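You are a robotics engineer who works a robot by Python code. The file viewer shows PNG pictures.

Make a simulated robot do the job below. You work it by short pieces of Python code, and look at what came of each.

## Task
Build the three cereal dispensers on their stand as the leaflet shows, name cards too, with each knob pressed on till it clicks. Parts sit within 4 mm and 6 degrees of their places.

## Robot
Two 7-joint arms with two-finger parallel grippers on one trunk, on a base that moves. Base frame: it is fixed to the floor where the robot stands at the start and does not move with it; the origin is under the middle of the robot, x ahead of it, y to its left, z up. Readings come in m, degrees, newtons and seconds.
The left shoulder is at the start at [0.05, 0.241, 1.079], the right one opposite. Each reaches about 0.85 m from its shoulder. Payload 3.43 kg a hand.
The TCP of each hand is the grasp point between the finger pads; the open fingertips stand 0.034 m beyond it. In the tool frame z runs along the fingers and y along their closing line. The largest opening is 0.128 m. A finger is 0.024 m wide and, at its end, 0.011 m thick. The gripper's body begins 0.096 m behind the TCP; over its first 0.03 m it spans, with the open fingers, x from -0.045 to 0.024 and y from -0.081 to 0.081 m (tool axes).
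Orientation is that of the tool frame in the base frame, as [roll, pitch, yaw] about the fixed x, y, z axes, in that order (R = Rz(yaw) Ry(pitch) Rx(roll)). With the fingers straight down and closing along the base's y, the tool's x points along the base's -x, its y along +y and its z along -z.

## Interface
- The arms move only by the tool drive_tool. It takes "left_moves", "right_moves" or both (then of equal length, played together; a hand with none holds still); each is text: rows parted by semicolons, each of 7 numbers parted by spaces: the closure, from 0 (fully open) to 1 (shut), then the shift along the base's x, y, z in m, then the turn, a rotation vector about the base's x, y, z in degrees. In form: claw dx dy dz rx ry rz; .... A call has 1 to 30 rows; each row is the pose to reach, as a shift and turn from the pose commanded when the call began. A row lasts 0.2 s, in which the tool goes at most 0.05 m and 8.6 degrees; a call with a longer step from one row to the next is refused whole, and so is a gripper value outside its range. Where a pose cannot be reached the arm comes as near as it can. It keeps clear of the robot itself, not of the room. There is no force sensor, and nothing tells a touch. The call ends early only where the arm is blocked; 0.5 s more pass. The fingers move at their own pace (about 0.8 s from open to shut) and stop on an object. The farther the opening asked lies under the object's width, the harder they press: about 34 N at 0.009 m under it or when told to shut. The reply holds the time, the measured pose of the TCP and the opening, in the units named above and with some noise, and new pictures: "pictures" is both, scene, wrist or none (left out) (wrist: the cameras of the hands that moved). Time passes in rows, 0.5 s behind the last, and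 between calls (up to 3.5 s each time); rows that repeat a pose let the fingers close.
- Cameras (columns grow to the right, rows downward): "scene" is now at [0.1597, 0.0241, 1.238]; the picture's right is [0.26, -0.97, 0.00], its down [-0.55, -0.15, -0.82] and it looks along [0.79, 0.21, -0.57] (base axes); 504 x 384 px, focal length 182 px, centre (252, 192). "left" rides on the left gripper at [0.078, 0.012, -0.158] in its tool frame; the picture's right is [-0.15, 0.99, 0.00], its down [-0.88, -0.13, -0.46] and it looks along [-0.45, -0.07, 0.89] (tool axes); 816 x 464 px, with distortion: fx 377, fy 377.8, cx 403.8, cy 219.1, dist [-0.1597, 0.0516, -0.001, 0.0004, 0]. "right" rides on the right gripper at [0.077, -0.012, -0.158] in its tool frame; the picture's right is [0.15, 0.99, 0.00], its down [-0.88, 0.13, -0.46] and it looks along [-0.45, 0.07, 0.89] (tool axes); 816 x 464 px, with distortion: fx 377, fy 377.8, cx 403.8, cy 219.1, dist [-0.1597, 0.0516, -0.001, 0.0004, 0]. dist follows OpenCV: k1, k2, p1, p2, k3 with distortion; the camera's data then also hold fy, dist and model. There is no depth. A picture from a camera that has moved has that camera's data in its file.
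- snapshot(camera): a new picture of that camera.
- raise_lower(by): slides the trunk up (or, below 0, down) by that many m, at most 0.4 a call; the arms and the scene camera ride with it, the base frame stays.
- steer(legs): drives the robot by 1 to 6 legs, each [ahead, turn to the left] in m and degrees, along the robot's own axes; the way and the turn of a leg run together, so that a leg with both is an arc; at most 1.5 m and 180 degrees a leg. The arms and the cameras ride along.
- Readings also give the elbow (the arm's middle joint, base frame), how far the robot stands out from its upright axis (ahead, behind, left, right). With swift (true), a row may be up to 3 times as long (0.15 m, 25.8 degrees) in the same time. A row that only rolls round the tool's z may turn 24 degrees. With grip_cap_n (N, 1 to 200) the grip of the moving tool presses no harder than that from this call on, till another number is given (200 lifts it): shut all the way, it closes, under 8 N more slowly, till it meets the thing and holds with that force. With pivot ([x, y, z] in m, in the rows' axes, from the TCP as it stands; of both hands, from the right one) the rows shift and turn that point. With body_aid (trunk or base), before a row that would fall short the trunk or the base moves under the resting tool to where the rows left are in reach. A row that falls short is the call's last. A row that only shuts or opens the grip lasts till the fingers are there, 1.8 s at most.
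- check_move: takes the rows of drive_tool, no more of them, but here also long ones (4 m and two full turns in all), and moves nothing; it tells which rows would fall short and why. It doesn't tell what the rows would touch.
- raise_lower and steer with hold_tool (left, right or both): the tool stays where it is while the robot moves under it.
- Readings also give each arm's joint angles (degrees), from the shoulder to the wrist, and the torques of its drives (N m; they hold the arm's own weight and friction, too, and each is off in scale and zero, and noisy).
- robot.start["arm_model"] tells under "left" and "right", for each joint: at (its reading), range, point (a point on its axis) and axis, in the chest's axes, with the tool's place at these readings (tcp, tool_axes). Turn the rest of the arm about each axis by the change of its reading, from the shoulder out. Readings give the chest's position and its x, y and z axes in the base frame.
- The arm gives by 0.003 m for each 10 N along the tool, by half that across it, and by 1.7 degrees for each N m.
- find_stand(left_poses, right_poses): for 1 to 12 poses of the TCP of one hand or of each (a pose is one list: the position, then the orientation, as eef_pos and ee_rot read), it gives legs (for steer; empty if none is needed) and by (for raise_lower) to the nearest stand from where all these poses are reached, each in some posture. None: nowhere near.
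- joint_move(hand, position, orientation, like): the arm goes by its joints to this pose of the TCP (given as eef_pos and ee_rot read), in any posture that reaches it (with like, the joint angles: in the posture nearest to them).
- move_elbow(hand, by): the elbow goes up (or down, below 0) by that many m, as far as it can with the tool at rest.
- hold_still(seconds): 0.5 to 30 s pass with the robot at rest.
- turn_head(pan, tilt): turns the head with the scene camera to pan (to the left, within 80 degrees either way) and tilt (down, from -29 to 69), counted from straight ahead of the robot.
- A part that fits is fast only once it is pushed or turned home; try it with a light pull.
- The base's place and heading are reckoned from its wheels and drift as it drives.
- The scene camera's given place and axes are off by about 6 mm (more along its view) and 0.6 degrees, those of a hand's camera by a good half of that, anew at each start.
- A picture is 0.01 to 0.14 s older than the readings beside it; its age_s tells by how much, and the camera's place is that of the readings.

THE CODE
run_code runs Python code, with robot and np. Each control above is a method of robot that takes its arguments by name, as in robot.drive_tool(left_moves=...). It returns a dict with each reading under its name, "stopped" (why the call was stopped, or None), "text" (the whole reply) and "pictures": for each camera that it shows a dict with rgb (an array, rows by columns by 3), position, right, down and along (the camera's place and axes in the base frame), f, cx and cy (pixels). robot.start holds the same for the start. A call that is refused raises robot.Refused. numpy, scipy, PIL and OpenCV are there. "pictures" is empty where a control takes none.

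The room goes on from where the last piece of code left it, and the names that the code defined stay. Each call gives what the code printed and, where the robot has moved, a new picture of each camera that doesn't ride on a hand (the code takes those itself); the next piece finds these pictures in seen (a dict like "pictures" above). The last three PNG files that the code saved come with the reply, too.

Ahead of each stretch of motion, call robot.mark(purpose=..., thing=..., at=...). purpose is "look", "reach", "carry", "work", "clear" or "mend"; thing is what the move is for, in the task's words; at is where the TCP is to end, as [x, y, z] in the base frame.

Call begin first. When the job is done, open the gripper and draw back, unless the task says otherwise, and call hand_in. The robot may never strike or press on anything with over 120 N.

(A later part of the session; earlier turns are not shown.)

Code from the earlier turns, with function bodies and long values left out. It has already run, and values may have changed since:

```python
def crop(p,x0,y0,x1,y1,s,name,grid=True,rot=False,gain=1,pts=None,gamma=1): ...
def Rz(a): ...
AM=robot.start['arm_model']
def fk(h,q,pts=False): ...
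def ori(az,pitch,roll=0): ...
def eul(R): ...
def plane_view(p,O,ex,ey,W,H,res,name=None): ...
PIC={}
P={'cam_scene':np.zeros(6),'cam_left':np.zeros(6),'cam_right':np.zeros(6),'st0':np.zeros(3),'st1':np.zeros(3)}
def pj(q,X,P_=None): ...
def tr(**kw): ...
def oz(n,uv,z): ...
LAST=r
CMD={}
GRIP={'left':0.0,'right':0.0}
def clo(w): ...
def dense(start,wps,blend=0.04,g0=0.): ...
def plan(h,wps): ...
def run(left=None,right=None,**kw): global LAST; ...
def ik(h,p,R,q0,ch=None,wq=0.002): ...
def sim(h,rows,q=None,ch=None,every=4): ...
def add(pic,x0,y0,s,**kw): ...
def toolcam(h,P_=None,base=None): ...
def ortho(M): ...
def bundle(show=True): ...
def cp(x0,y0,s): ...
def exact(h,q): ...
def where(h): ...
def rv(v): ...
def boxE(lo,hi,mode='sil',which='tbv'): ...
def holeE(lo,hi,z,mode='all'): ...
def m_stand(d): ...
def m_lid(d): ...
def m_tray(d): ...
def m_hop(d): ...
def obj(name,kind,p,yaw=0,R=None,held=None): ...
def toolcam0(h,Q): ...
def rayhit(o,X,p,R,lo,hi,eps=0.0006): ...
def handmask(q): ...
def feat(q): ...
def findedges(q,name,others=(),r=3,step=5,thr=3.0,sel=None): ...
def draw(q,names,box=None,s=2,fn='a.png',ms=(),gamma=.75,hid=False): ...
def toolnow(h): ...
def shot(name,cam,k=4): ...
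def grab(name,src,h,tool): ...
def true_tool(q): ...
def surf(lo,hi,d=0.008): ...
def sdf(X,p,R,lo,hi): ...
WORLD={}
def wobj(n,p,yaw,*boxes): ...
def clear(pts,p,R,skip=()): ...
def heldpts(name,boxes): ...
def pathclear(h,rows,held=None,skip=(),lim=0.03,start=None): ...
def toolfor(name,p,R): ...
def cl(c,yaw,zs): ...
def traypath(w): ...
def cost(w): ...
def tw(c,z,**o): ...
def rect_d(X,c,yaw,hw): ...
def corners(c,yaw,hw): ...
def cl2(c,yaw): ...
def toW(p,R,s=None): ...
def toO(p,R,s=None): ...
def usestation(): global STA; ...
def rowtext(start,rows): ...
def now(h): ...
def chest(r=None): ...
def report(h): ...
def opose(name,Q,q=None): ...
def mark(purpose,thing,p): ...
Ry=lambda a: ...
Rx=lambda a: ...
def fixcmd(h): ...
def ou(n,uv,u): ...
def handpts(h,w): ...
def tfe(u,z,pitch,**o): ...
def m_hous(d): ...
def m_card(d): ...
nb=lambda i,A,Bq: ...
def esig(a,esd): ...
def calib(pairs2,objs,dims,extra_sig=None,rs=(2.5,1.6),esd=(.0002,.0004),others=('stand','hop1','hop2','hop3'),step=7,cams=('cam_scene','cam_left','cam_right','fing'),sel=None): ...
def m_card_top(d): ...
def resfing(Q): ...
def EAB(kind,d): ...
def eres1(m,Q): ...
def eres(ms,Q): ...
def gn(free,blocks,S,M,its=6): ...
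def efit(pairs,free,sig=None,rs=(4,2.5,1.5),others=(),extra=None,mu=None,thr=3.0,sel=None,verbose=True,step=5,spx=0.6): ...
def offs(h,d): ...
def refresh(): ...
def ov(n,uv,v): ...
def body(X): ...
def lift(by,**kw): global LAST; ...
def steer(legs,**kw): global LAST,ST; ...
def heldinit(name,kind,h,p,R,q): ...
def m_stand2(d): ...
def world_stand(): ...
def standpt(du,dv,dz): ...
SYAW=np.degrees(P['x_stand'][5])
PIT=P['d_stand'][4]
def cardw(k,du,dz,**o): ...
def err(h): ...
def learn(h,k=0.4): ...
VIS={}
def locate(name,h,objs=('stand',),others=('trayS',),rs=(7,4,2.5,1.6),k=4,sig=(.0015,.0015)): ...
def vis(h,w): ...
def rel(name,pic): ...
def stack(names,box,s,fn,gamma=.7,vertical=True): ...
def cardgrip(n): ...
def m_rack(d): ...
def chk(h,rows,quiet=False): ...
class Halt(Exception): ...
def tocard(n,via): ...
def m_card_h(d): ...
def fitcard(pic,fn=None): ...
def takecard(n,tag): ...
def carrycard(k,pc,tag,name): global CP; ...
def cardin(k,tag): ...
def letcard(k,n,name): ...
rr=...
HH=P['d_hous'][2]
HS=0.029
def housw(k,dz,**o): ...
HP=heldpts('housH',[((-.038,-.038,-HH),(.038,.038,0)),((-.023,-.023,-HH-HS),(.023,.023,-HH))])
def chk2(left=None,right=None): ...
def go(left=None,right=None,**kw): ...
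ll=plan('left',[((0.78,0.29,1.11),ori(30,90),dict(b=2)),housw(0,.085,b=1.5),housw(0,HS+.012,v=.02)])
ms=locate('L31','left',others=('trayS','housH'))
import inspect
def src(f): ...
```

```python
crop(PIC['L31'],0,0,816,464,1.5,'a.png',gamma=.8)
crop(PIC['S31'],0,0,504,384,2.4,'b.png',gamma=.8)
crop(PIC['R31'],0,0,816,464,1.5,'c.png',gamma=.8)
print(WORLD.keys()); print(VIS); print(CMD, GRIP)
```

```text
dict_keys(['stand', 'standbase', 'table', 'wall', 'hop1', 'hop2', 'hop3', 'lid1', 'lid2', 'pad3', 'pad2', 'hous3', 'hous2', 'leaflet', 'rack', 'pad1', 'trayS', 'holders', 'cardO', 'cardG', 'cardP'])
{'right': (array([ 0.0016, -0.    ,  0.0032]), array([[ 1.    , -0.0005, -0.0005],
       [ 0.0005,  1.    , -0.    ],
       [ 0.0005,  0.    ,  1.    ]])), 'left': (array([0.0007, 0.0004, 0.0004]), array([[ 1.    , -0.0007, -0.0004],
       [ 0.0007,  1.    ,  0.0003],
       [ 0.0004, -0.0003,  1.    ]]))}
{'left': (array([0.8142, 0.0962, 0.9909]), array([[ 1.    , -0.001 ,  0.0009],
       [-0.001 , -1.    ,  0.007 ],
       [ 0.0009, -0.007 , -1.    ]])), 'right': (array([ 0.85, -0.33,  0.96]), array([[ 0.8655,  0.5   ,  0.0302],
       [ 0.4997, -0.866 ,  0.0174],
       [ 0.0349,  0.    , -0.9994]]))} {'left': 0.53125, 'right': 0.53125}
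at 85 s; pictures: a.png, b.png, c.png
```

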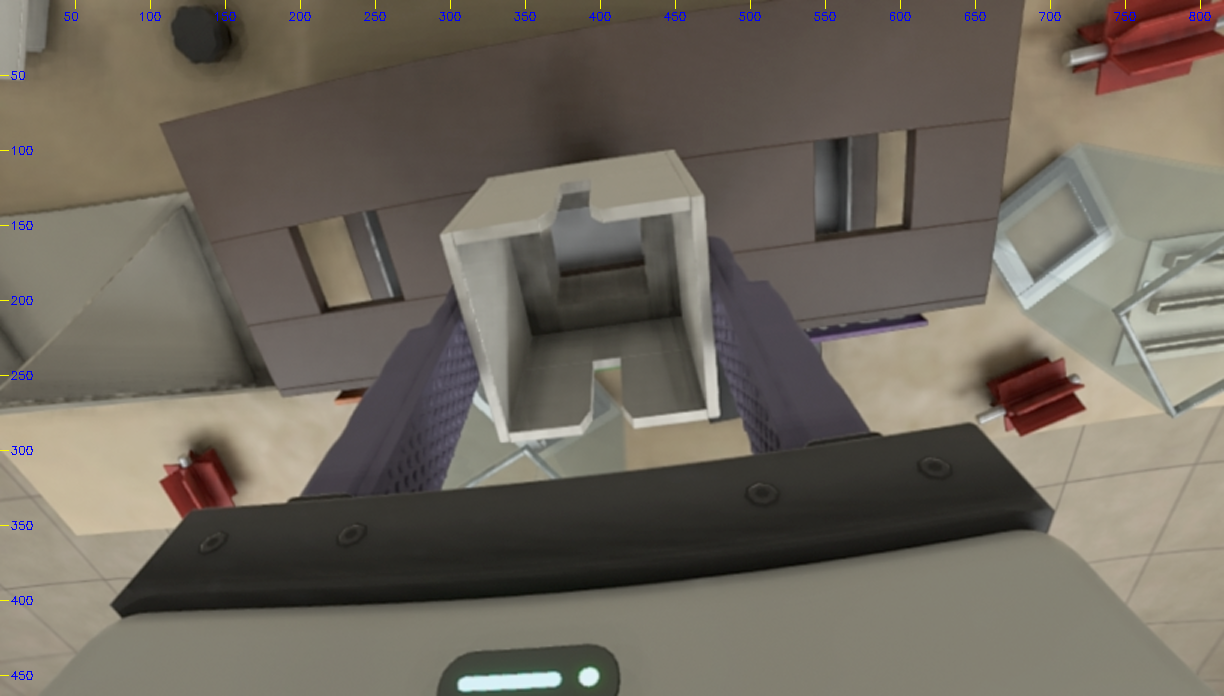

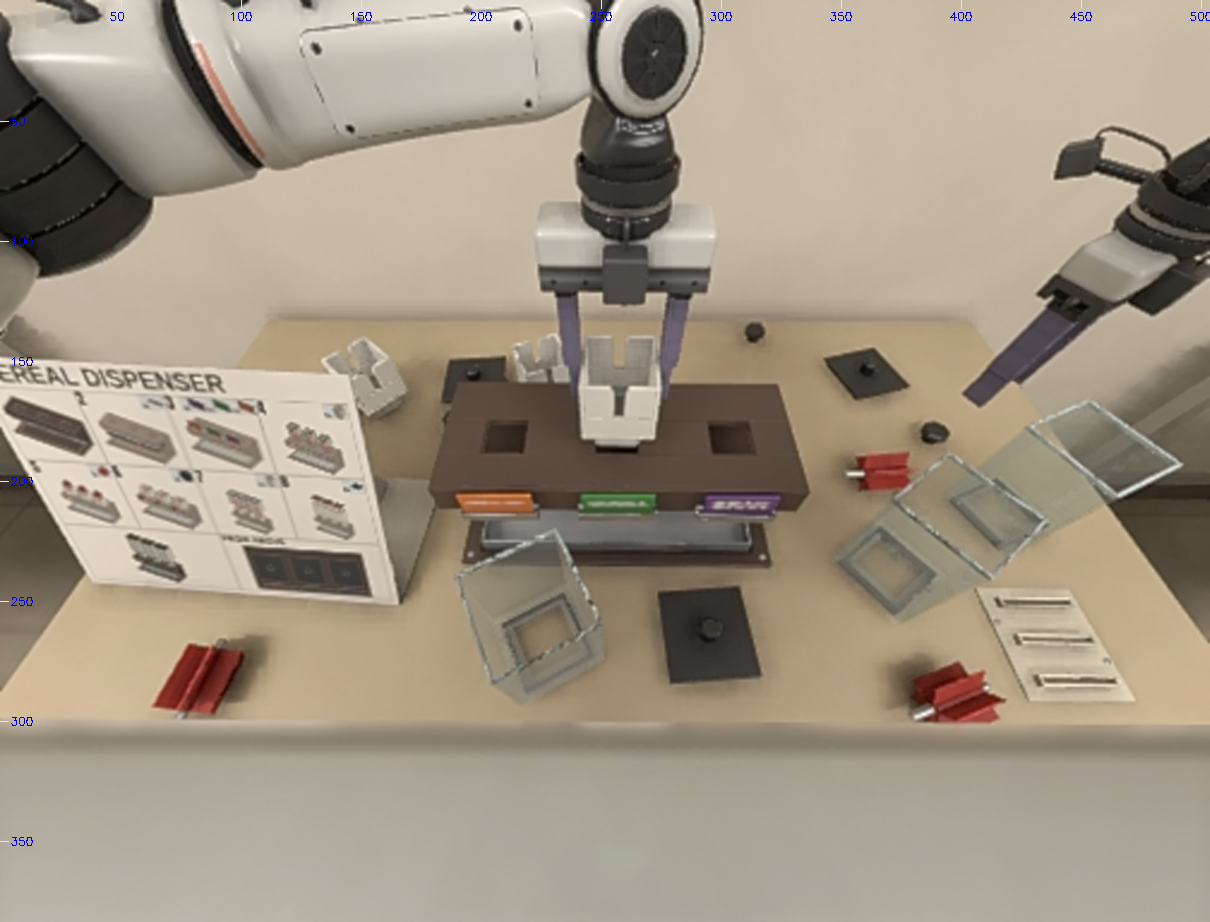

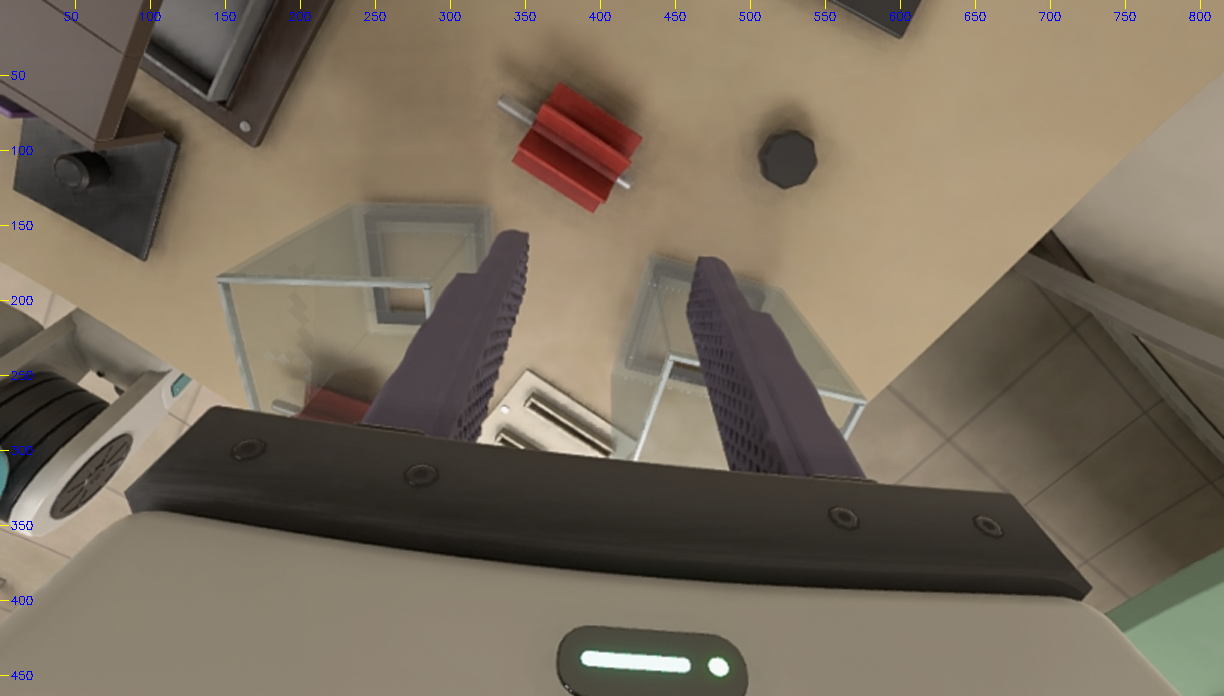

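```python
learn('left',.7)
w=[vis('left',housw(0,0.022,v=.008)),vis('left',housw(0,0.0006,v=.011))]
rows=plan('left',w)
print([np.round(r[0],4) for r in rows])
mark('carry','housing',w[-1][0])
tq0=np.array(LAST['left_joint torques'])
go(left=rows)
print(np.array(LAST['left_joint torques'])-tq0)
locate('L32','left',others=('trayS','housH'))
ms=efit([('L32','housH')],['x_housH'],{'x_housH':np.r_[[.002]*3,[.02]*3]},rs=(3,2,1.5))
print(rel('housH','L32'))
draw('L32',['stand','housH'],(100,0,720,350),2,'a.png')
shot('S32','scene');crop(PIC['S32'],170,100,350,240,6,'b.png',gamma=.8)
```

```text
[array([0.8137, 0.096 , 0.9846]), array([0.8135, 0.096 , 0.9774]), array([0.8134, 0.096 , 0.9693]), array([0.8134, 0.096 , 0.96  ]), array([0.8134, 0.096 , 0.9501])]
left at [0.8149 0.0977 0.9503] err mm [1.5 1.7 0.2] deg [-0.13  0.31  0.  ] w 0.0757 
   q [96.2, 9.1, -95.0, 81.6, 97.0, -87.1, -108.4] tq [16.37, 0.69, 5.95, 0.04, -0.71, 0.14, -0.12] elbow [0.7    0.3695 1.201 ] chest z 1.1689 stopped: None
[ 0.22 -0.33  0.05 -0.57 -0.56  0.21  0.  ]
L32/stand n251 0.24
vis offset mm [ 0.1 -1.3  0.2] [ 0.04 -0.02  0.09]
L32/housH n205 0.14
x_housH [ 0.0005  0.0003 -0.008 ] rpy [179.88  -0.07  -0.03] sd [0.  0.1 0.1 1.9 1.9 1.6]
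(array([ 0.0009, -0.0001,  0.0767]), array([0.0214, 0.3576, 0.0297]))
at 86 s; pictures: scene, a.png, b.png
```

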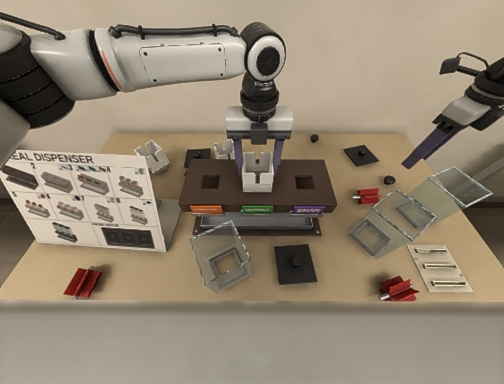

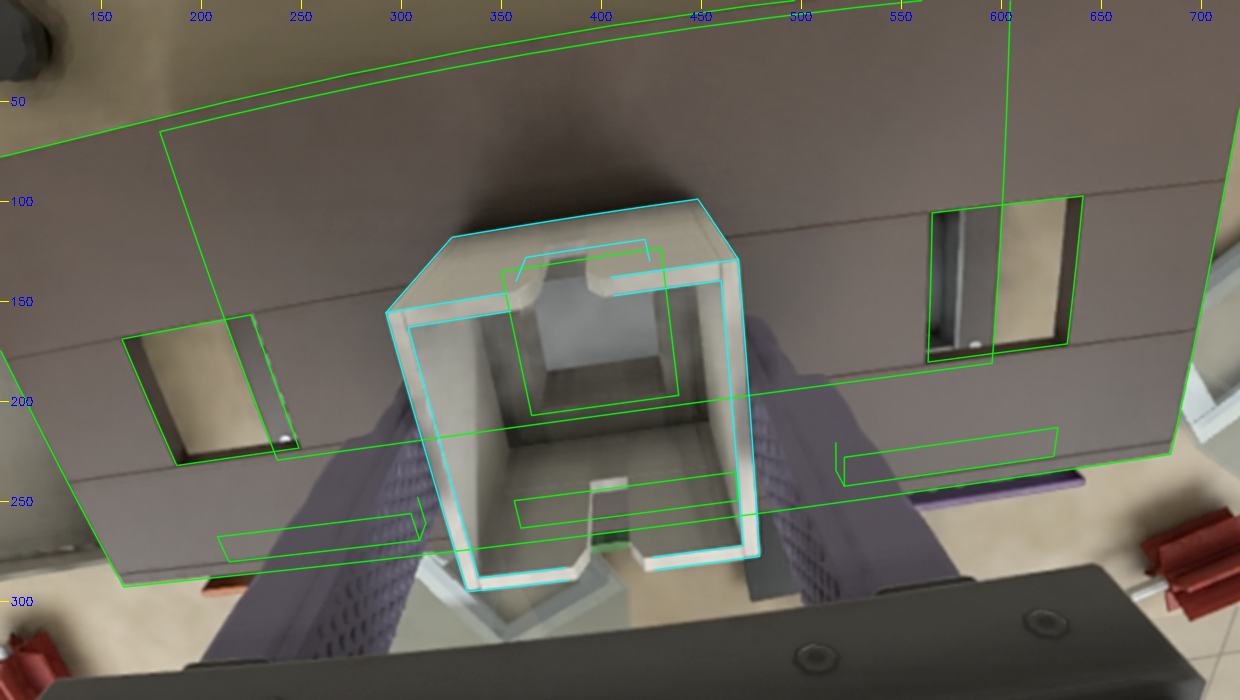

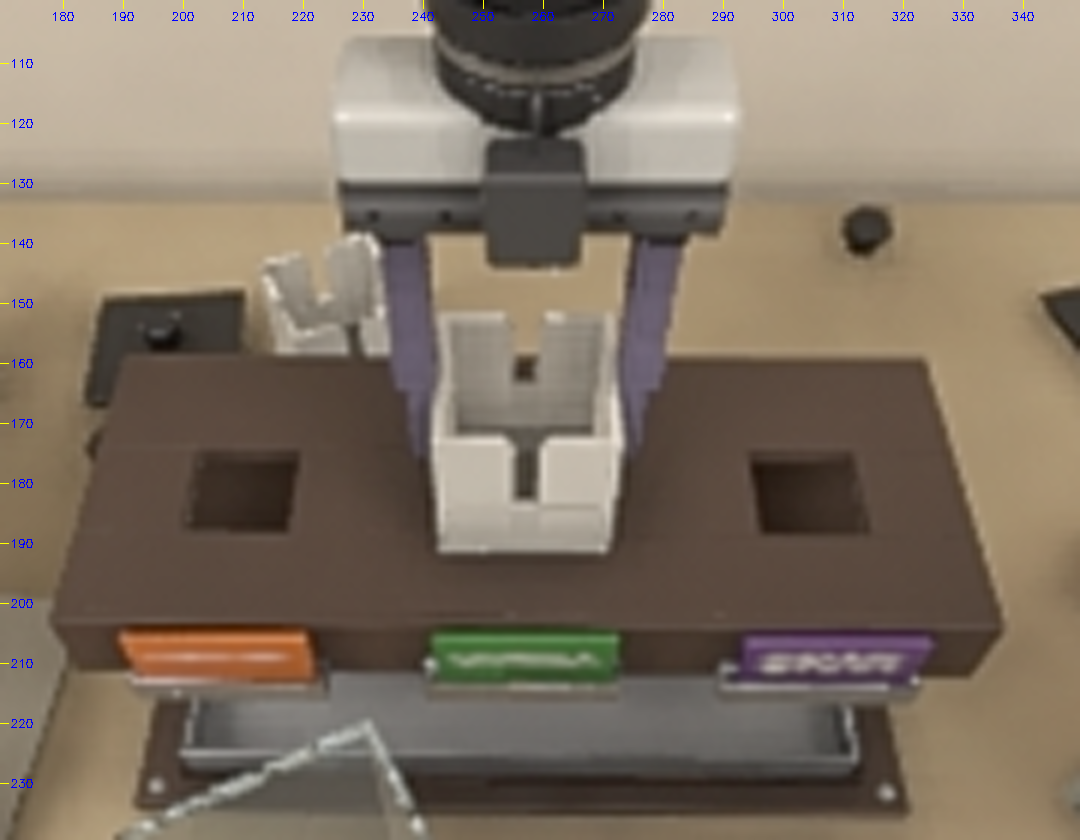

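```python
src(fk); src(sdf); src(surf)
print({k:(v[0],np.round(eul(v[1])[2],1),v[2]) for k,v in WORLD.items()})
P['x_hous3'][2]=0.827
obj('hous2','hous',(0.995,0.48,0.827),0)
draw('S32',['hous3','hous2'],(120,120,280,200),7,'a.png')
crop(PIC['S32'],120,120,280,200,7,'b.png',gamma=1)
crop(PIC['L19'],0,0,816,464,1.5,'c.png',gamma=.8)
```

```text
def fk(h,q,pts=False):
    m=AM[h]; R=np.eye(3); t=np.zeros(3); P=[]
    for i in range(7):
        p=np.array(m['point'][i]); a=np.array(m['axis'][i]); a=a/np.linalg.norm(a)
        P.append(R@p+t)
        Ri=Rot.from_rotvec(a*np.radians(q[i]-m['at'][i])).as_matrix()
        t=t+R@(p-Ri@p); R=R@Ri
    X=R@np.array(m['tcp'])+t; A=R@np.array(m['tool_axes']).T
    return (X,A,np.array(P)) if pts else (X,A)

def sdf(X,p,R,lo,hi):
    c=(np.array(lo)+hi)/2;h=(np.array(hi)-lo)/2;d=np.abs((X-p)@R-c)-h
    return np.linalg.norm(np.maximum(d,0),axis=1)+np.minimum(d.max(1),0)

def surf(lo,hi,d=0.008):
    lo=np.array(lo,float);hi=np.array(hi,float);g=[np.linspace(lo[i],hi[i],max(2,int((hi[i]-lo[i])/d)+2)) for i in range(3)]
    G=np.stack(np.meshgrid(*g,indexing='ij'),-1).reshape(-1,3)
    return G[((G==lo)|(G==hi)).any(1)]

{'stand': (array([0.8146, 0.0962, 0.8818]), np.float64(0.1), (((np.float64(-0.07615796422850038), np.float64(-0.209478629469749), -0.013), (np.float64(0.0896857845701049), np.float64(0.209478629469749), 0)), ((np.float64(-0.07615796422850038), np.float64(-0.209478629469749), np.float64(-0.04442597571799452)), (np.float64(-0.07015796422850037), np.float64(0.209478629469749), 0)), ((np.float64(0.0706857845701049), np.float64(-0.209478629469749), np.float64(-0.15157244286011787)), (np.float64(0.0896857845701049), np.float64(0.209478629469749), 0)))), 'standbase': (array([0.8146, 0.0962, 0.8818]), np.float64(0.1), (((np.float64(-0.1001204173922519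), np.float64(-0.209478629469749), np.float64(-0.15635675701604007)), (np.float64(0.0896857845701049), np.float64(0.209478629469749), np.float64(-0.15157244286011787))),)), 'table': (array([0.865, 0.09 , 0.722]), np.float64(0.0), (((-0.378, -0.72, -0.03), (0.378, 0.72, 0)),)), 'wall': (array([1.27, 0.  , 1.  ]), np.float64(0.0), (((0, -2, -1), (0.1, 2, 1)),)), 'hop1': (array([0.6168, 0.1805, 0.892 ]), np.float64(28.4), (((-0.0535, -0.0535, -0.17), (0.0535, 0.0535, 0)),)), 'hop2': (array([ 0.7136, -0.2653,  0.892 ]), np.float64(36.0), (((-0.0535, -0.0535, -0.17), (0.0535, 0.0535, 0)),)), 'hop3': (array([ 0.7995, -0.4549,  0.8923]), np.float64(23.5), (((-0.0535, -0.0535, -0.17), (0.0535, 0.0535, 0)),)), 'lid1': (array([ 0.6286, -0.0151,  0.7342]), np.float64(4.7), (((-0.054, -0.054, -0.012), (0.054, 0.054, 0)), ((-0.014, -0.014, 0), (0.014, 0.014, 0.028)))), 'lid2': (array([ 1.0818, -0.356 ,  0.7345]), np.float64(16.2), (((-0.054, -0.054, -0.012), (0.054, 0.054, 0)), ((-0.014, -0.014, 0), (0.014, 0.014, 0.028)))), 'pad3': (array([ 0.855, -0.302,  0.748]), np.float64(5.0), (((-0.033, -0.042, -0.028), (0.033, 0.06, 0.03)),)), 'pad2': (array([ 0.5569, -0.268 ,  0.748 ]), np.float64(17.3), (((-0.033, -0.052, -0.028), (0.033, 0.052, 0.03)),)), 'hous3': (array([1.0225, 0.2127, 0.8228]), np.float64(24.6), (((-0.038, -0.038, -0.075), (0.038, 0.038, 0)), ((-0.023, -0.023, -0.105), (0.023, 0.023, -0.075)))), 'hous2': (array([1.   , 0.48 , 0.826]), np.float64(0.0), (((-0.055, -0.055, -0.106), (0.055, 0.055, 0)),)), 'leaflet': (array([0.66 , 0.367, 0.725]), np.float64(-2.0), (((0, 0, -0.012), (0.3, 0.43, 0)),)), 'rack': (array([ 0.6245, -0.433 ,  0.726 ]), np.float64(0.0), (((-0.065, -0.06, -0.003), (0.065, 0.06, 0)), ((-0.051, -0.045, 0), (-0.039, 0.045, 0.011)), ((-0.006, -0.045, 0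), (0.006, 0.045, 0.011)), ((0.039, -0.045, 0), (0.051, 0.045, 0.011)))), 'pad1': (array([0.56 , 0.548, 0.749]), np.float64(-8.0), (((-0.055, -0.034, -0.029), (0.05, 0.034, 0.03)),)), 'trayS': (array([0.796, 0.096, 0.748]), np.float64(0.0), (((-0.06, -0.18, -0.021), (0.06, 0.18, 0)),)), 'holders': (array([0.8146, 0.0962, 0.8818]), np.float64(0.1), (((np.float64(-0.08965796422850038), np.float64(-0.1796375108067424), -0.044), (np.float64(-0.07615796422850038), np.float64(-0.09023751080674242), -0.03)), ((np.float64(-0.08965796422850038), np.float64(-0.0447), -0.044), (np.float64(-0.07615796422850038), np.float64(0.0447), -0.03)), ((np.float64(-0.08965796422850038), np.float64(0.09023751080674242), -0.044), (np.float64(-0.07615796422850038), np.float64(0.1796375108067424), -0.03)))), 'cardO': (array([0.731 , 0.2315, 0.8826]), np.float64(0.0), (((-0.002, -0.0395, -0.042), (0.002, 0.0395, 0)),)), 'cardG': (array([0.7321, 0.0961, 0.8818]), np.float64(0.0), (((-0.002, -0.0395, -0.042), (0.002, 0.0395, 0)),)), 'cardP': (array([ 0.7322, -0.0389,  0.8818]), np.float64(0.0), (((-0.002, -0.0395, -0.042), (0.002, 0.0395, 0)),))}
at 86 s; pictures: a.png, b.png, c.png
```

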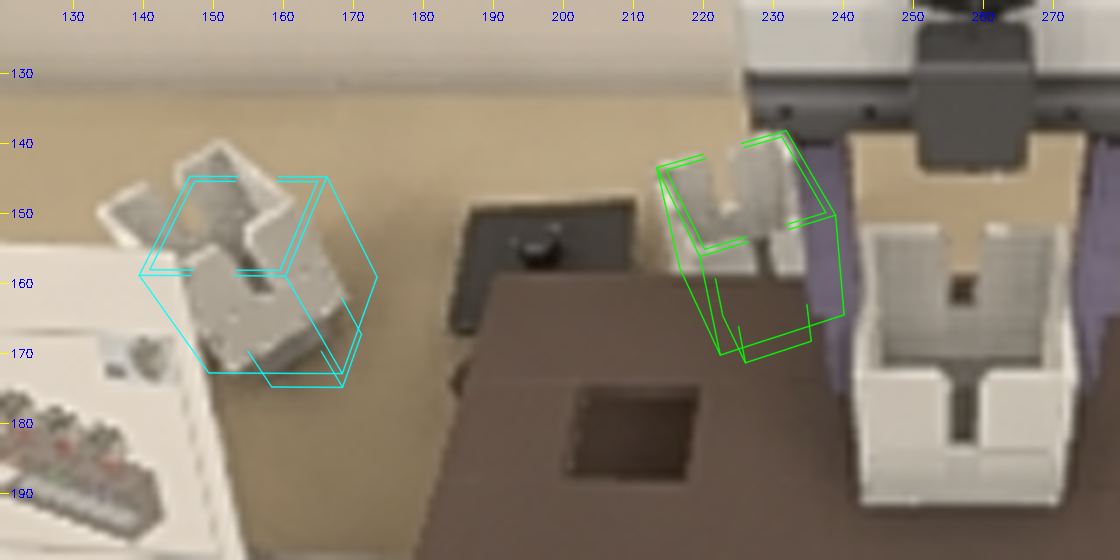

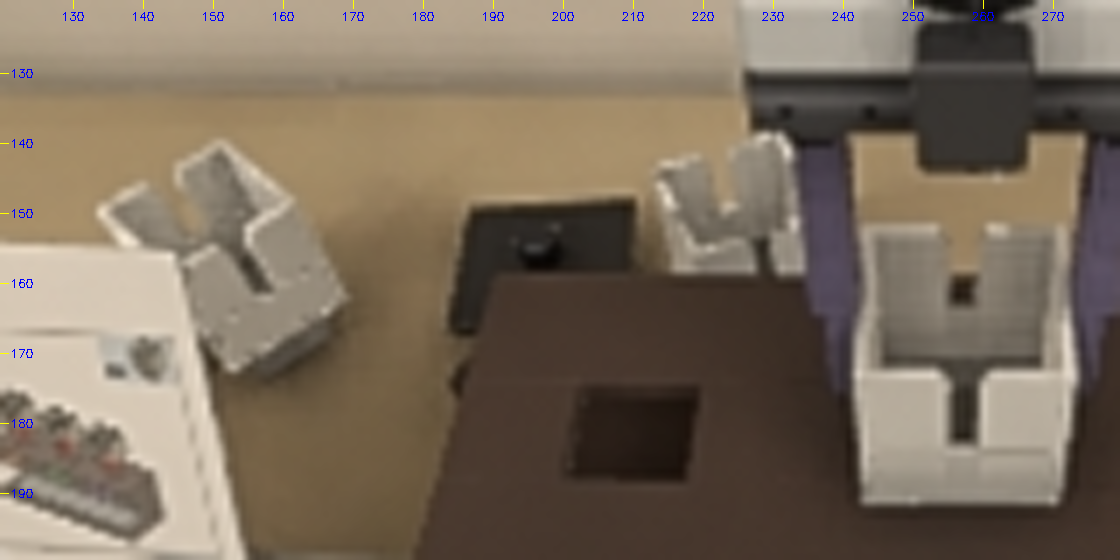

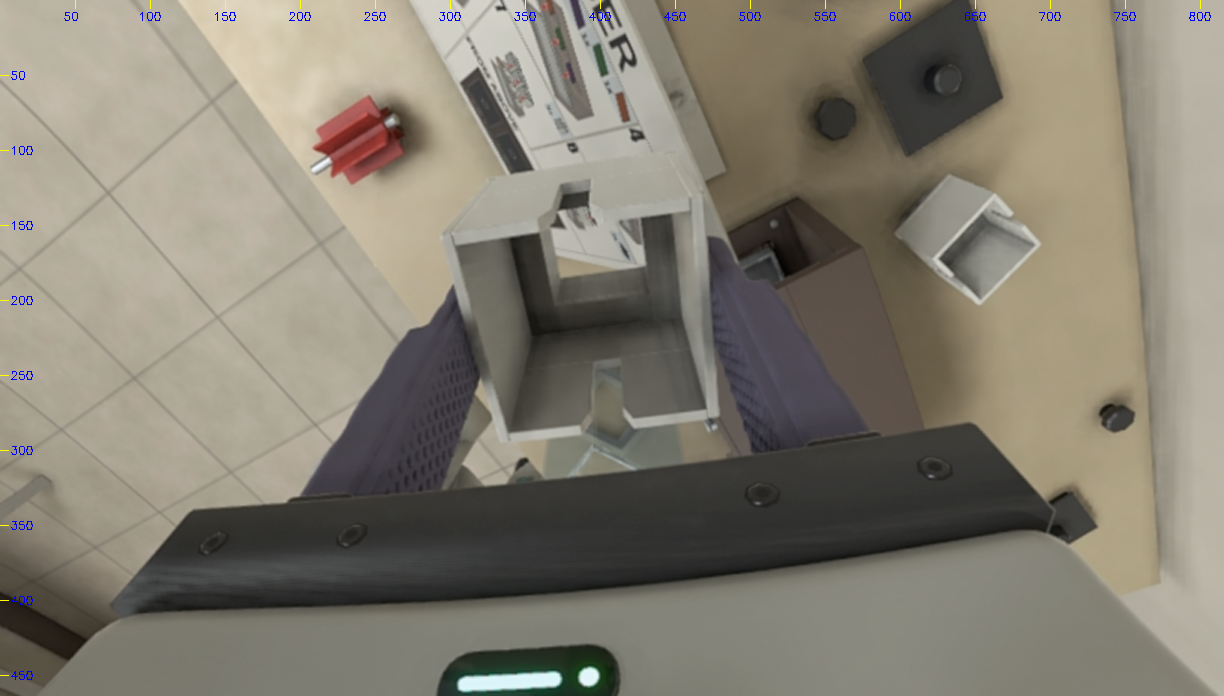

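```python
c=cp(120,120,7)
pts=np.array([oz('S32',c(*u),0.827) for u in [(98,210),(220,140),(293,203)]]);print(pts)
ctr=(pts[0]+pts[2])/2;d=pts[1]-pts[2];print(ctr,np.degrees(np.arctan2(d[1],d[0])))
obj('hous2','hous',ctr,np.degrees(np.arctan2(d[1],d[0])))
ZP=np.r_[.02,.02,.0005,1e-5,1e-5,.1]
ms=efit([('S32','hous2'),('S31','hous2'),('S19','hous2')],['x_hous2'],{'x_hous2':ZP},rs=(2,1.5,1.2),step=3)
ms=efit([('S19','hous3'),('L19','hous3')],['x_hous3'],{'x_hous3':ZP},rs=(4,2.5,1.5),step=3,others=('stand',))
draw('S32',['hous3','hous2'],(120,120,280,200),7,'a.png')
obj('lid3','lid',(1.02,0.34,0.7343),-8)
c=cp(0,0,1.5)
pts=np.array([oz('L19',c(*u),0.7343) for u in [(863,60),(908,157),(1002,97)]]);print(pts)
ctr=(pts[0]+pts[2])/2;d=pts[2]-pts[1];print(ctr,np.degrees(np.arctan2(d[1],d[0])))
obj('lid3','lid',ctr,np.degrees(np.arctan2(d[1],d[0])))
ms=efit([('S32','lid3'),('L19','lid3')],['x_lid3'],{'x_lid3':ZP},rs=(3,2,1.5),step=3,others=('stand',))
draw('L19',['hous3','lid3'],(520,0,780,230),4,'b.png')
print('knobC',oz('L19',c(835,118),0.749))
```

```text
[[1.0058 0.5578 0.827 ]
 [1.0631 0.5111 0.827 ]
 [1.0118 0.4546 0.827 ]]
[1.0088 0.5062 0.827 ] 47.711061250110326
S32/hous2 n47 0.26 | S31/hous2 n49 0.26 | S19/hous2 n52 0.22
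x_hous2 [1.0115 0.5071 0.8271] rpy [ 0.    0.   50.06] sd [ 0.7  0.6  0.5  0.   0.  13.4]
S19/hous3 n43 0.41 | L19/hous3 n160 0.17
x_hous3 [1.0212 0.2154 0.8272] rpy [ 0.    0.   24.24] sd [0.2 0.3 0.4 0.  0.  3.3]
[[1.0041 0.3985 0.7343]
 [1.0145 0.2931 0.7343]
 [1.1195 0.3039 0.7343]]
[1.0618 0.3512 0.7343] 5.8781605984899965
S32/lid3 n21 0.13 | L19/lid3 n78 0.08
x_lid3 [1.0623 0.3511 0.7343] rpy [0.   0.   5.08] sd [0.3 0.2 0.4 0.  0.  4. ]
knobC [0.9567 0.3665 0.749 ]
at 86 s; pictures: a.png, b.png
```

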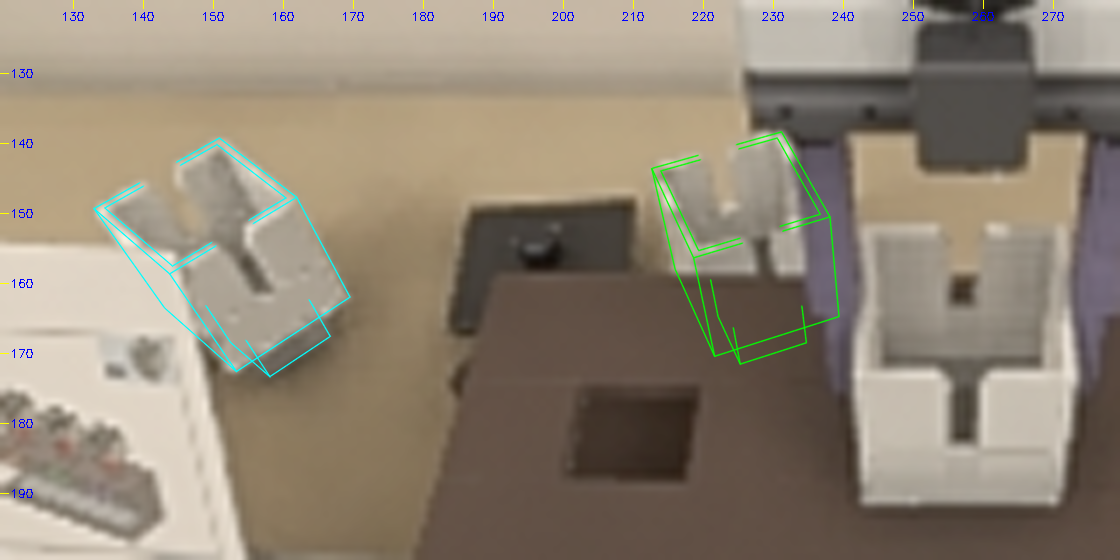

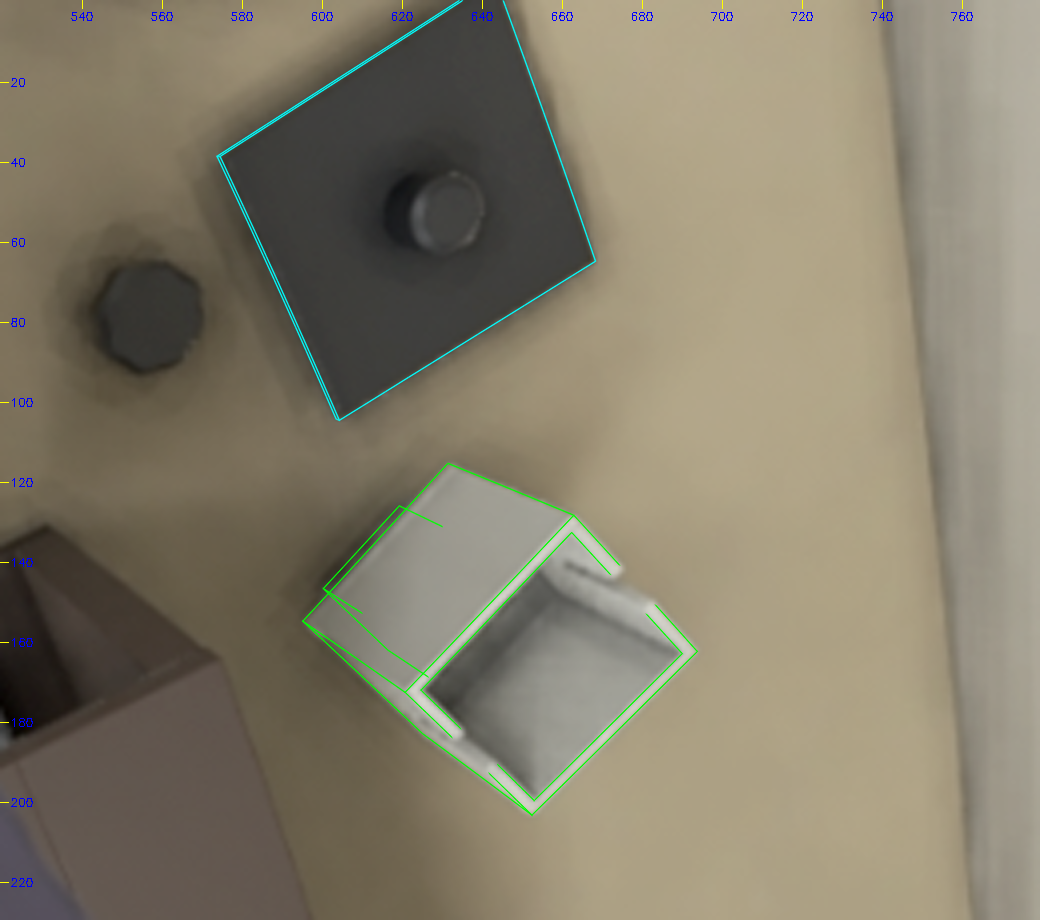

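```python
HB=(((-0.038,-0.038,-0.076),(0.038,0.038,0)),((-0.023,-0.023,-0.105),(0.023,0.023,-0.076)))
LB=(((-0.054,-0.054,-0.012),(0.054,0.054,0)),((-0.014,-0.014,0),(0.014,0.014,0.028)))
KB=(((-.02,-.02,-.027),(.02,.02,0)),)
def yawof(n): return eul(rv(P['x_'+n][3:]))[2]
for n in('hous2','hous3'): wobj(n,P['x_'+n][:3],yawof(n),*HB)
wobj('lid3',P['x_lid3'][:3],yawof('lid3'),*LB)
wobj('knobC',(0.9567,0.3665,0.749),0,*KB);wobj('knobA',(1.189,-0.174,0.749),0,*KB);wobj('knobB',(0.94,-0.418,0.749),0,*KB)
wobj('H0',standpt(0,0,HH),SYAW,HB[0])
def armclear(h,rows,q=None,ch=None,lim=0.06,show=True):
    q=np.array(LAST[h+'_joint angles']) if q is None else q
    c,A=ch or chest();res={};emax=0;rg=np.array(AM[h]['range']);mm=999
    for i,(p,R,g) in enumerate(rows):
        q,e=ik(h,p,R,q,ch);emax=max(emax,e);J=c+fk(h,q,True)[2]@A.T;wr=np.array(p)-0.236*R[:,2]
        X=np.vstack([np.linspace(J[1],J[3],8),np.linspace(J[3],wr,10)]);rad=np.r_[np.full(8,.07),np.linspace(.07,.05,10)]
        for n,(po,Ro,bs) in WORLD.items():
            for lo,hi in bs:
                d=(sdf(X,po,Ro,lo,hi)-rad).min()
                if d<res.get(n,(lim,))[0]: res[n]=(d,i)
    if show: print('arm',h,'ikerr %.1f'%emax,'end q',np.round(q),'elbow',np.round(J[3],3),'|',', '.join('%s %.0fmm@%d'%(k,1000*d,i) for k,(d,i) in sorted(res.items(),key=lambda x:x[1][0])))
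    return q
print(np.array(AM['left']['range']).T)
def housgrasp(n,pitch,az=None):
    az=yawof(n) if az is None else az;R=ori(az,pitch)
    return P['x_'+n][:3]+Rz(az)@np.array([-0.014*np.cos(np.radians(pitch)),0,-0.008]),R
pg,Rg=housgrasp('hous3',65)
pre=pg+np.array([0,0,0.075])-0.02*Rg[:,2]
p0,R0=CMD['left']
g=clo(0.1)
rows=[(p0,R0,g)]
r2=dense(CMD['left'],[(p0+[0,0,0.075],R0,dict(v=.03,g=g)),(np.array([0.94,0.17,1.02]),ori(18,68),{}),(pre,Rg,dict(v=.035))],g0=g)
rows+=r2
print(len(rows));pathclear('left',rows);q=armclear('left',rows);print(chk2(left=rows))
r3=dense((pre,Rg),[(pg,Rg,dict(v=.02))],g0=g);pathclear('left',r3,start=(pre,Rg));q=armclear('left',r3,q)
pt=standpt(0,-PIT,HH)+[-0.006,0,-0.008]
r4=dense((pg,Rg),[(pg+[0,0,.17],Rg,{}),(pt+[0.13,0.06,0.065],ori(8,65),{}),(pt+[0,0,0.05],ori(0,65),{}),(pt,ori(0,65),{})],g0=g);q=armclear('left',r4,q);print(chk2(left=rows+r3+r4))
```

```text
[[ -66.  -23. -147.    2. -164. -115. -172.]
 [ 170.  147.  147.  144.  164.  115.  172.]]
11
clear: fing-H0 11mm@2
arm left ikerr 0.0 end q [  93.    9. -105.   58.   75.  -73. -102.] elbow [0.704 0.374 1.179] | 
True
clear: body-stand 7mm@4, fing-hous3 12mm@4
arm left ikerr 0.0 end q [  83.    5. -108.   48.   72.  -64. -103.] elbow [0.702 0.352 1.126] | 
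arm left ikerr 0.0 end q [ 100.  -13. -101.   80.   77.  -80.  -85.] elbow [0.689 0.257 1.217] | 
True
at 86 s; pictures: scene
```

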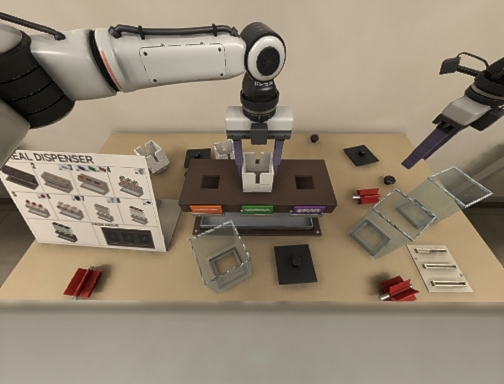

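```python
for pit in (70,72,74):
    pg,Rg=housgrasp('hous3',pit);pg=pg+[0,0,.003]
    pre=pg+np.array([0,0,0.075])-0.015*Rg[:,2]
    rows=[(p0,R0,g)]+dense(CMD['left'],[(p0+[0,0,0.075],R0,dict(v=.03,g=g)),(np.array([0.95,0.175,1.02]),ori(18,pit),{}),(pre,Rg,dict(v=.035))],g0=g)
    r3=dense((pre,Rg),[(pg,Rg,dict(v=.02))],g0=g)
    print(pit);pathclear('left',rows+r3);q=armclear('left',rows+r3)
    r4=dense((pg,Rg),[(pg+[0,0,.17],Rg,{}),(pt+[0.13,0.06,0.065],ori(8,pit),{}),(pt+[0,0,0.05],ori(0,pit),{}),(pt,ori(0,pit),{})],g0=g);q=armclear('left',r4,q);print(chk2(left=rows+r3+r4))
```

```text
70
clear: fing-H0 11mm@2, fing-hous3 12mm@14, body-stand 19mm@15
arm left ikerr 0.0 end q [  83.    3. -105.   41.   78.  -66. -111.] elbow [0.702 0.342 1.124] | 
arm left ikerr 0.0 end q [  99.  -13. -100.   76.   82.  -80.  -90.] elbow [0.69  0.256 1.214] | 
True
72
clear: fing-H0 11mm@2, fing-hous3 12mm@14, body-stand 23mm@15
arm left ikerr 0.0 end q [  82.    2. -104.   37.   80.  -67. -115.] elbow [0.702 0.335 1.122] | 
arm left ikerr 0.0 end q [ 99. -13. -99.  74.  83. -81. -92.] elbow [0.69  0.256 1.212] | 
True
74
clear: fing-H0 11mm@2, fing-hous3 12mm@16, body-stand 26mm@16
arm left ikerr 0.0 end q [  82.   -0. -103.   33.   82.  -68. -119.] elbow [0.701 0.326 1.12 ] | 
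arm left ikerr 0.0 end q [ 99. -13. -99.  72.  85. -81. -94.] elbow [0.69  0.255 1.211] | 
True
at 86 s; pictures: scene
```

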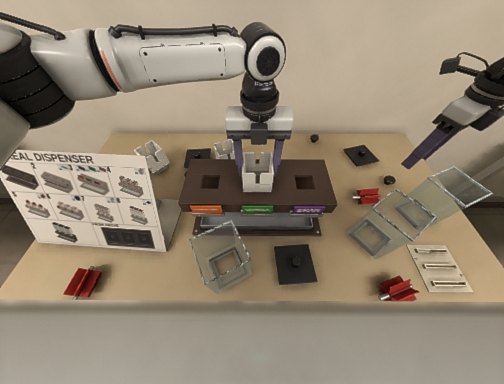

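```python
pit=70
pg,Rg=housgrasp('hous3',pit);pg=pg+[0,0,.003]
pre=pg+np.array([0,0,0.065])-0.012*Rg[:,2]
learn('left',.5);p0,R0=CMD['left']
mark('clear','housing',p0+[0,0,0.075])
go(left=[(p0,R0,g)])
mark('reach','housing',pg)
rows=dense(CMD['left'],[(p0+[0,0,0.08],R0,dict(v=.03,g=g)),(np.array([0.96,0.18,1.02]),ori(18,pit),{}),(pre,Rg,dict(v=.035))],g0=g)
pathclear('left',rows)
go(left=rows)
shot('L33','left');shot('S33','scene')
P['e_L33']=np.zeros(6)
ms=efit([('L33','hous3')],['x_hous3'],{'x_hous3':ZP},rs=(6,4,2.5,1.5),step=4,others=('stand',))
draw('L33',['hous3','stand','lid3'],None,1.5,'a.png')
obj('H0','hous',standpt(0,0,HH),SYAW)
draw('S33',['H0'],(170,100,350,240),6,'b.png')
```

```text
left at [0.8158 0.0968 0.9512] err mm [ 1.7 -0.1  1. ] deg [-0.2  -0.07  0.08] w 0.0993 
   q [96.3, 9.2, -95.0, 81.9, 96.8, -87.0, -108.2] tq [15.78, -0.5, 5.72, 0.75, -0.13, -0.1, -0.14] elbow [0.7008 0.3725 1.2   ] chest z 1.1689 stopped: None
clear: fing-H0 11mm@1
left at [1.0129 0.2069 0.8991] err mm [-0.2 -4.9  0.6] deg [-0.11 -0.06 -0.13] w 0.0993 
   q [90.8, 5.9, -104.4, 49.2, 80.9, -72.1, -109.3] tq [18.97, 0.03, 3.69, 0.35, -0.53, 0.12, -0.15] elbow [0.7018 0.3571 1.1692] chest z 1.1702 stopped: None
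L33/hous3 n173 0.14
x_hous3 [1.0222 0.2137 0.829 ] rpy [ 0.    0.   24.36] sd [0.1 0.  0.2 0.  0.  1.5]
at 90 s; pictures: scene, a.png, b.png
```

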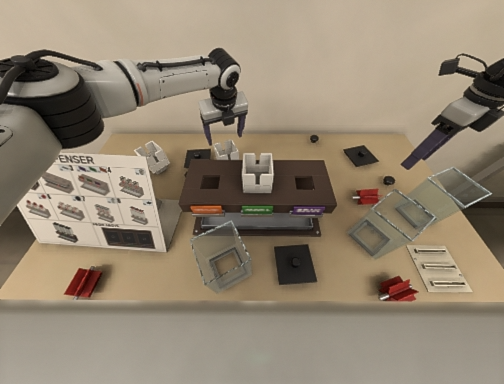

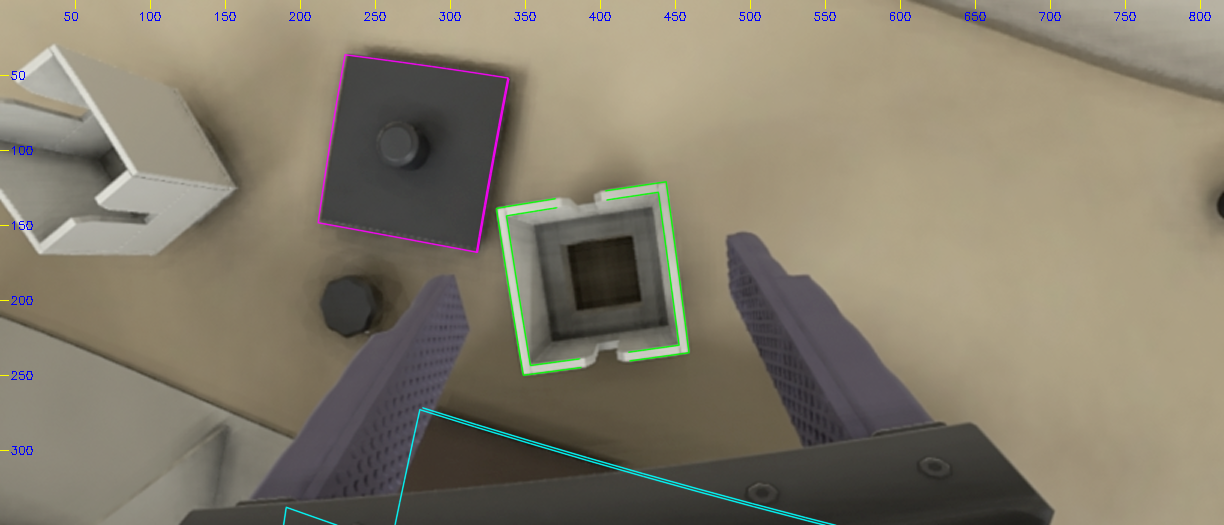

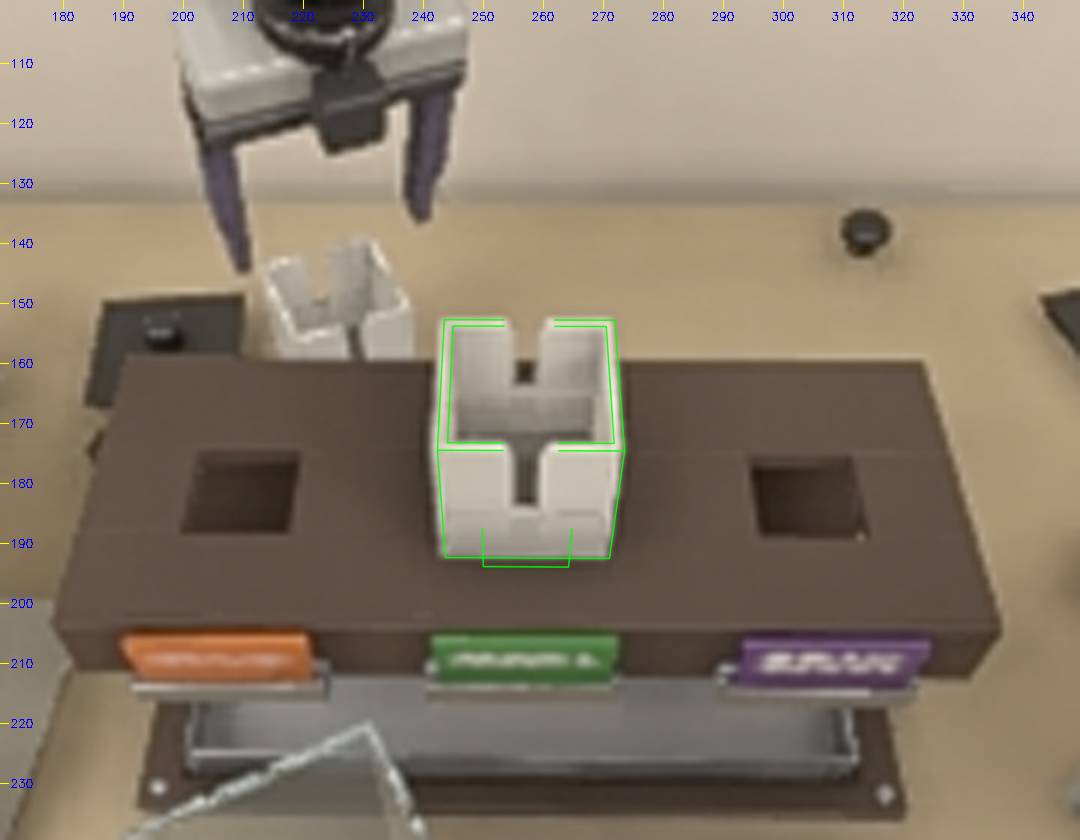

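```python
learn('left',.6)
pg,Rg=housgrasp('hous3',pit);pg=pg+[0,0,.002]
rows=plan('left',[(pg+[0,0,.035],Rg,dict(v=.022)),(pg,Rg,dict(v=.018,g=clo(0.095)))])
pathclear('left',rows)
go(left=rows)
```

```text
clear: fing-hous3 7mm@3, body-stand 20mm@3
left at [1.0175 0.2137 0.8211] err mm [-0.4  2.  -1.9] deg [-0.2   0.14 -0.02] w 0.0942 
   q [82.2, 2.6, -104.9, 40.3, 77.5, -65.7, -111.6] tq [18.95, -0.33, 2.93, 0.51, -0.45, 0.03, -0.16] elbow [0.7    0.3366 1.1252] chest z 1.1702 stopped: None
at 91 s; pictures: scene
```

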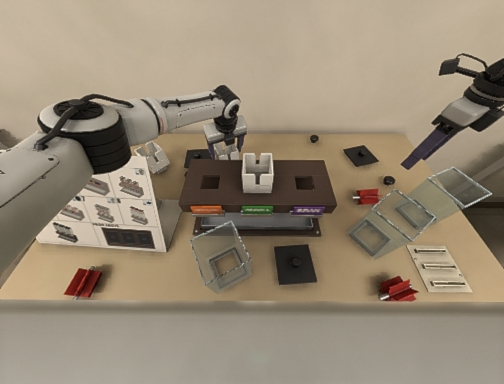

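```python
go(left=[(*CMD['left'],clo(0.06))])
q=shot('L34','left')
heldinit('housH','hous','left',P['x_hous3'][:3],rv(P['x_hous3'][3:]),q)
ms=efit([('L34','housH')],['x_housH'],{'x_housH':np.r_[[.003]*3,[.03]*3]},rs=(7,4,2.5,1.5))
print(opose('housH',P,q)[0],eul(opose('housH',P,q)[1]))
draw('L34',['housH'],(200,0,620,350),2.5,'a.png')
HP=heldpts('housH',HB)
p0,R0=CMD['left']
wt=housw(-1,HS+0.014,v=.02)
wps=[(p0+[0,0,.10],R0,dict(v=.032)),(np.array([1.0,0.14,1.015]),ori(18,pit),{}),(np.array([0.92,-0.015,1.03]),ori(5,pit),{}),(wt[0]+[0.012,0,0.02],wt[1],dict(v=.035)),wt]
rows=plan('left',wps);print(len(rows))
pathclear('left',rows,(HP,0.0757),skip=('hous3',));armclear('left',rows);print(chk2(left=rows))
```

```text
left at [1.0174 0.2131 0.8237] err mm [-0.4  1.4  0.7] deg [-0.06  0.11  0.08] w 0.0755 
   q [82.3, 2.7, -104.9, 40.5, 77.5, -65.7, -111.6] tq [18.6, -1.13, 3.22, -0.05, -0.5, -0.01, -0.22] elbow [0.7    0.3366 1.1252] chest z 1.1702 stopped: None
L34/housH n121 0.15
x_housH [ 0.006   0.0003 -0.0026] rpy [180.   -19.76   0.06] sd [ 0.1  0.1  0.2  6.   2.8 10.7]
[1.0219 0.2148 0.8282] [ 0.0082 -0.1167 24.3833]
15
clear: held-stand 14mm@14, held-table 15mm@0
arm left ikerr 0.0 end q [103. -12. -95.  74.  85. -84. -93.] elbow [0.685 0.258 1.236] | 
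True
at 92 s; pictures: scene, a.png
```

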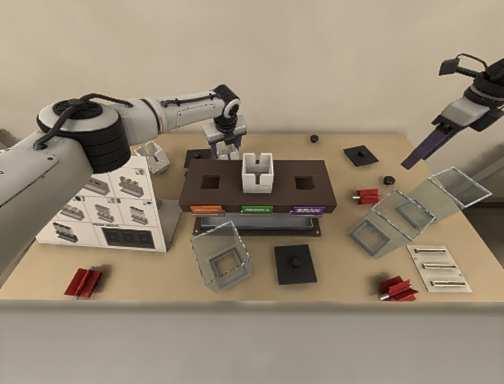

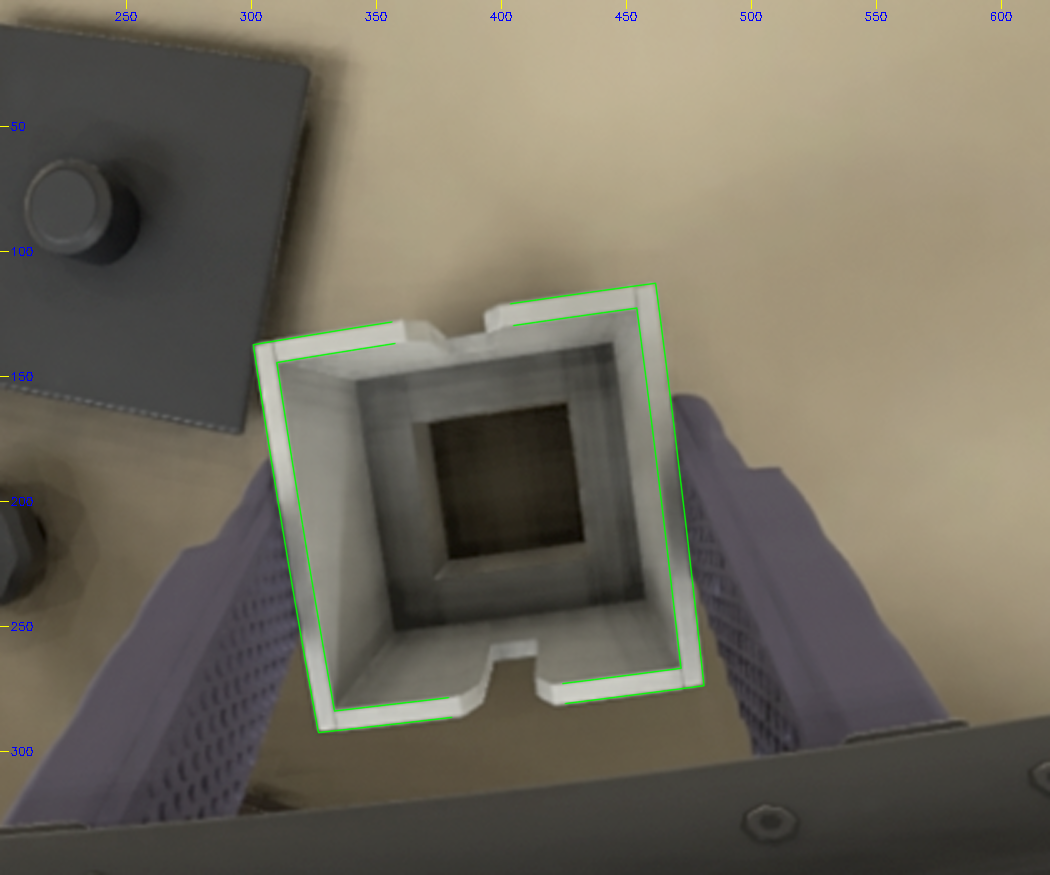

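```python
mark('carry','housing',housw(-1,0)[0])
go(left=rows)
del WORLD['hous3']
locate('L35','left',objs=('stand','H0'),others=('trayS','housH','H0'))
ms=efit([('L35','housH')],['x_housH'],{'x_housH':np.r_[[.002]*3,[.01]*3]},rs=(3,2,1.5))
print(rel('housH','L35'))
draw('L35',['stand','housH','H0'],(60,0,720,350),1.8,'a.png')
```

```text
left at [ 0.8093 -0.0355  0.9978] err mm [-0.7  3.   1.4] deg [-0.03  0.04  0.11] w 0.0755 
   q [103.4, -11.9, -95.1, 75.3, 84.9, -84.7, -92.5] tq [14.21, 1.23, 5.76, -0.42, -0.52, -0.14, -0.2] elbow [0.6864 0.2564 1.235 ] chest z 1.1689 stopped: None
L35/stand n190 0.12 | L35/H0 n121 0.24
vis offset mm [0.1 0.8 1.9] [-0.09 -0.19  0.06]
L35/housH n121 0.13
x_housH [ 0.0062  0.0004 -0.0027] rpy [179.93 -19.66   0.06] sd [0.1 0.1 0.1 5.1 2.4 7.4]
(array([-0.0004, -0.1312,  0.1225]), array([-0.19  , -0.2454,  0.1691]))
at 95 s; pictures: scene, a.png
```

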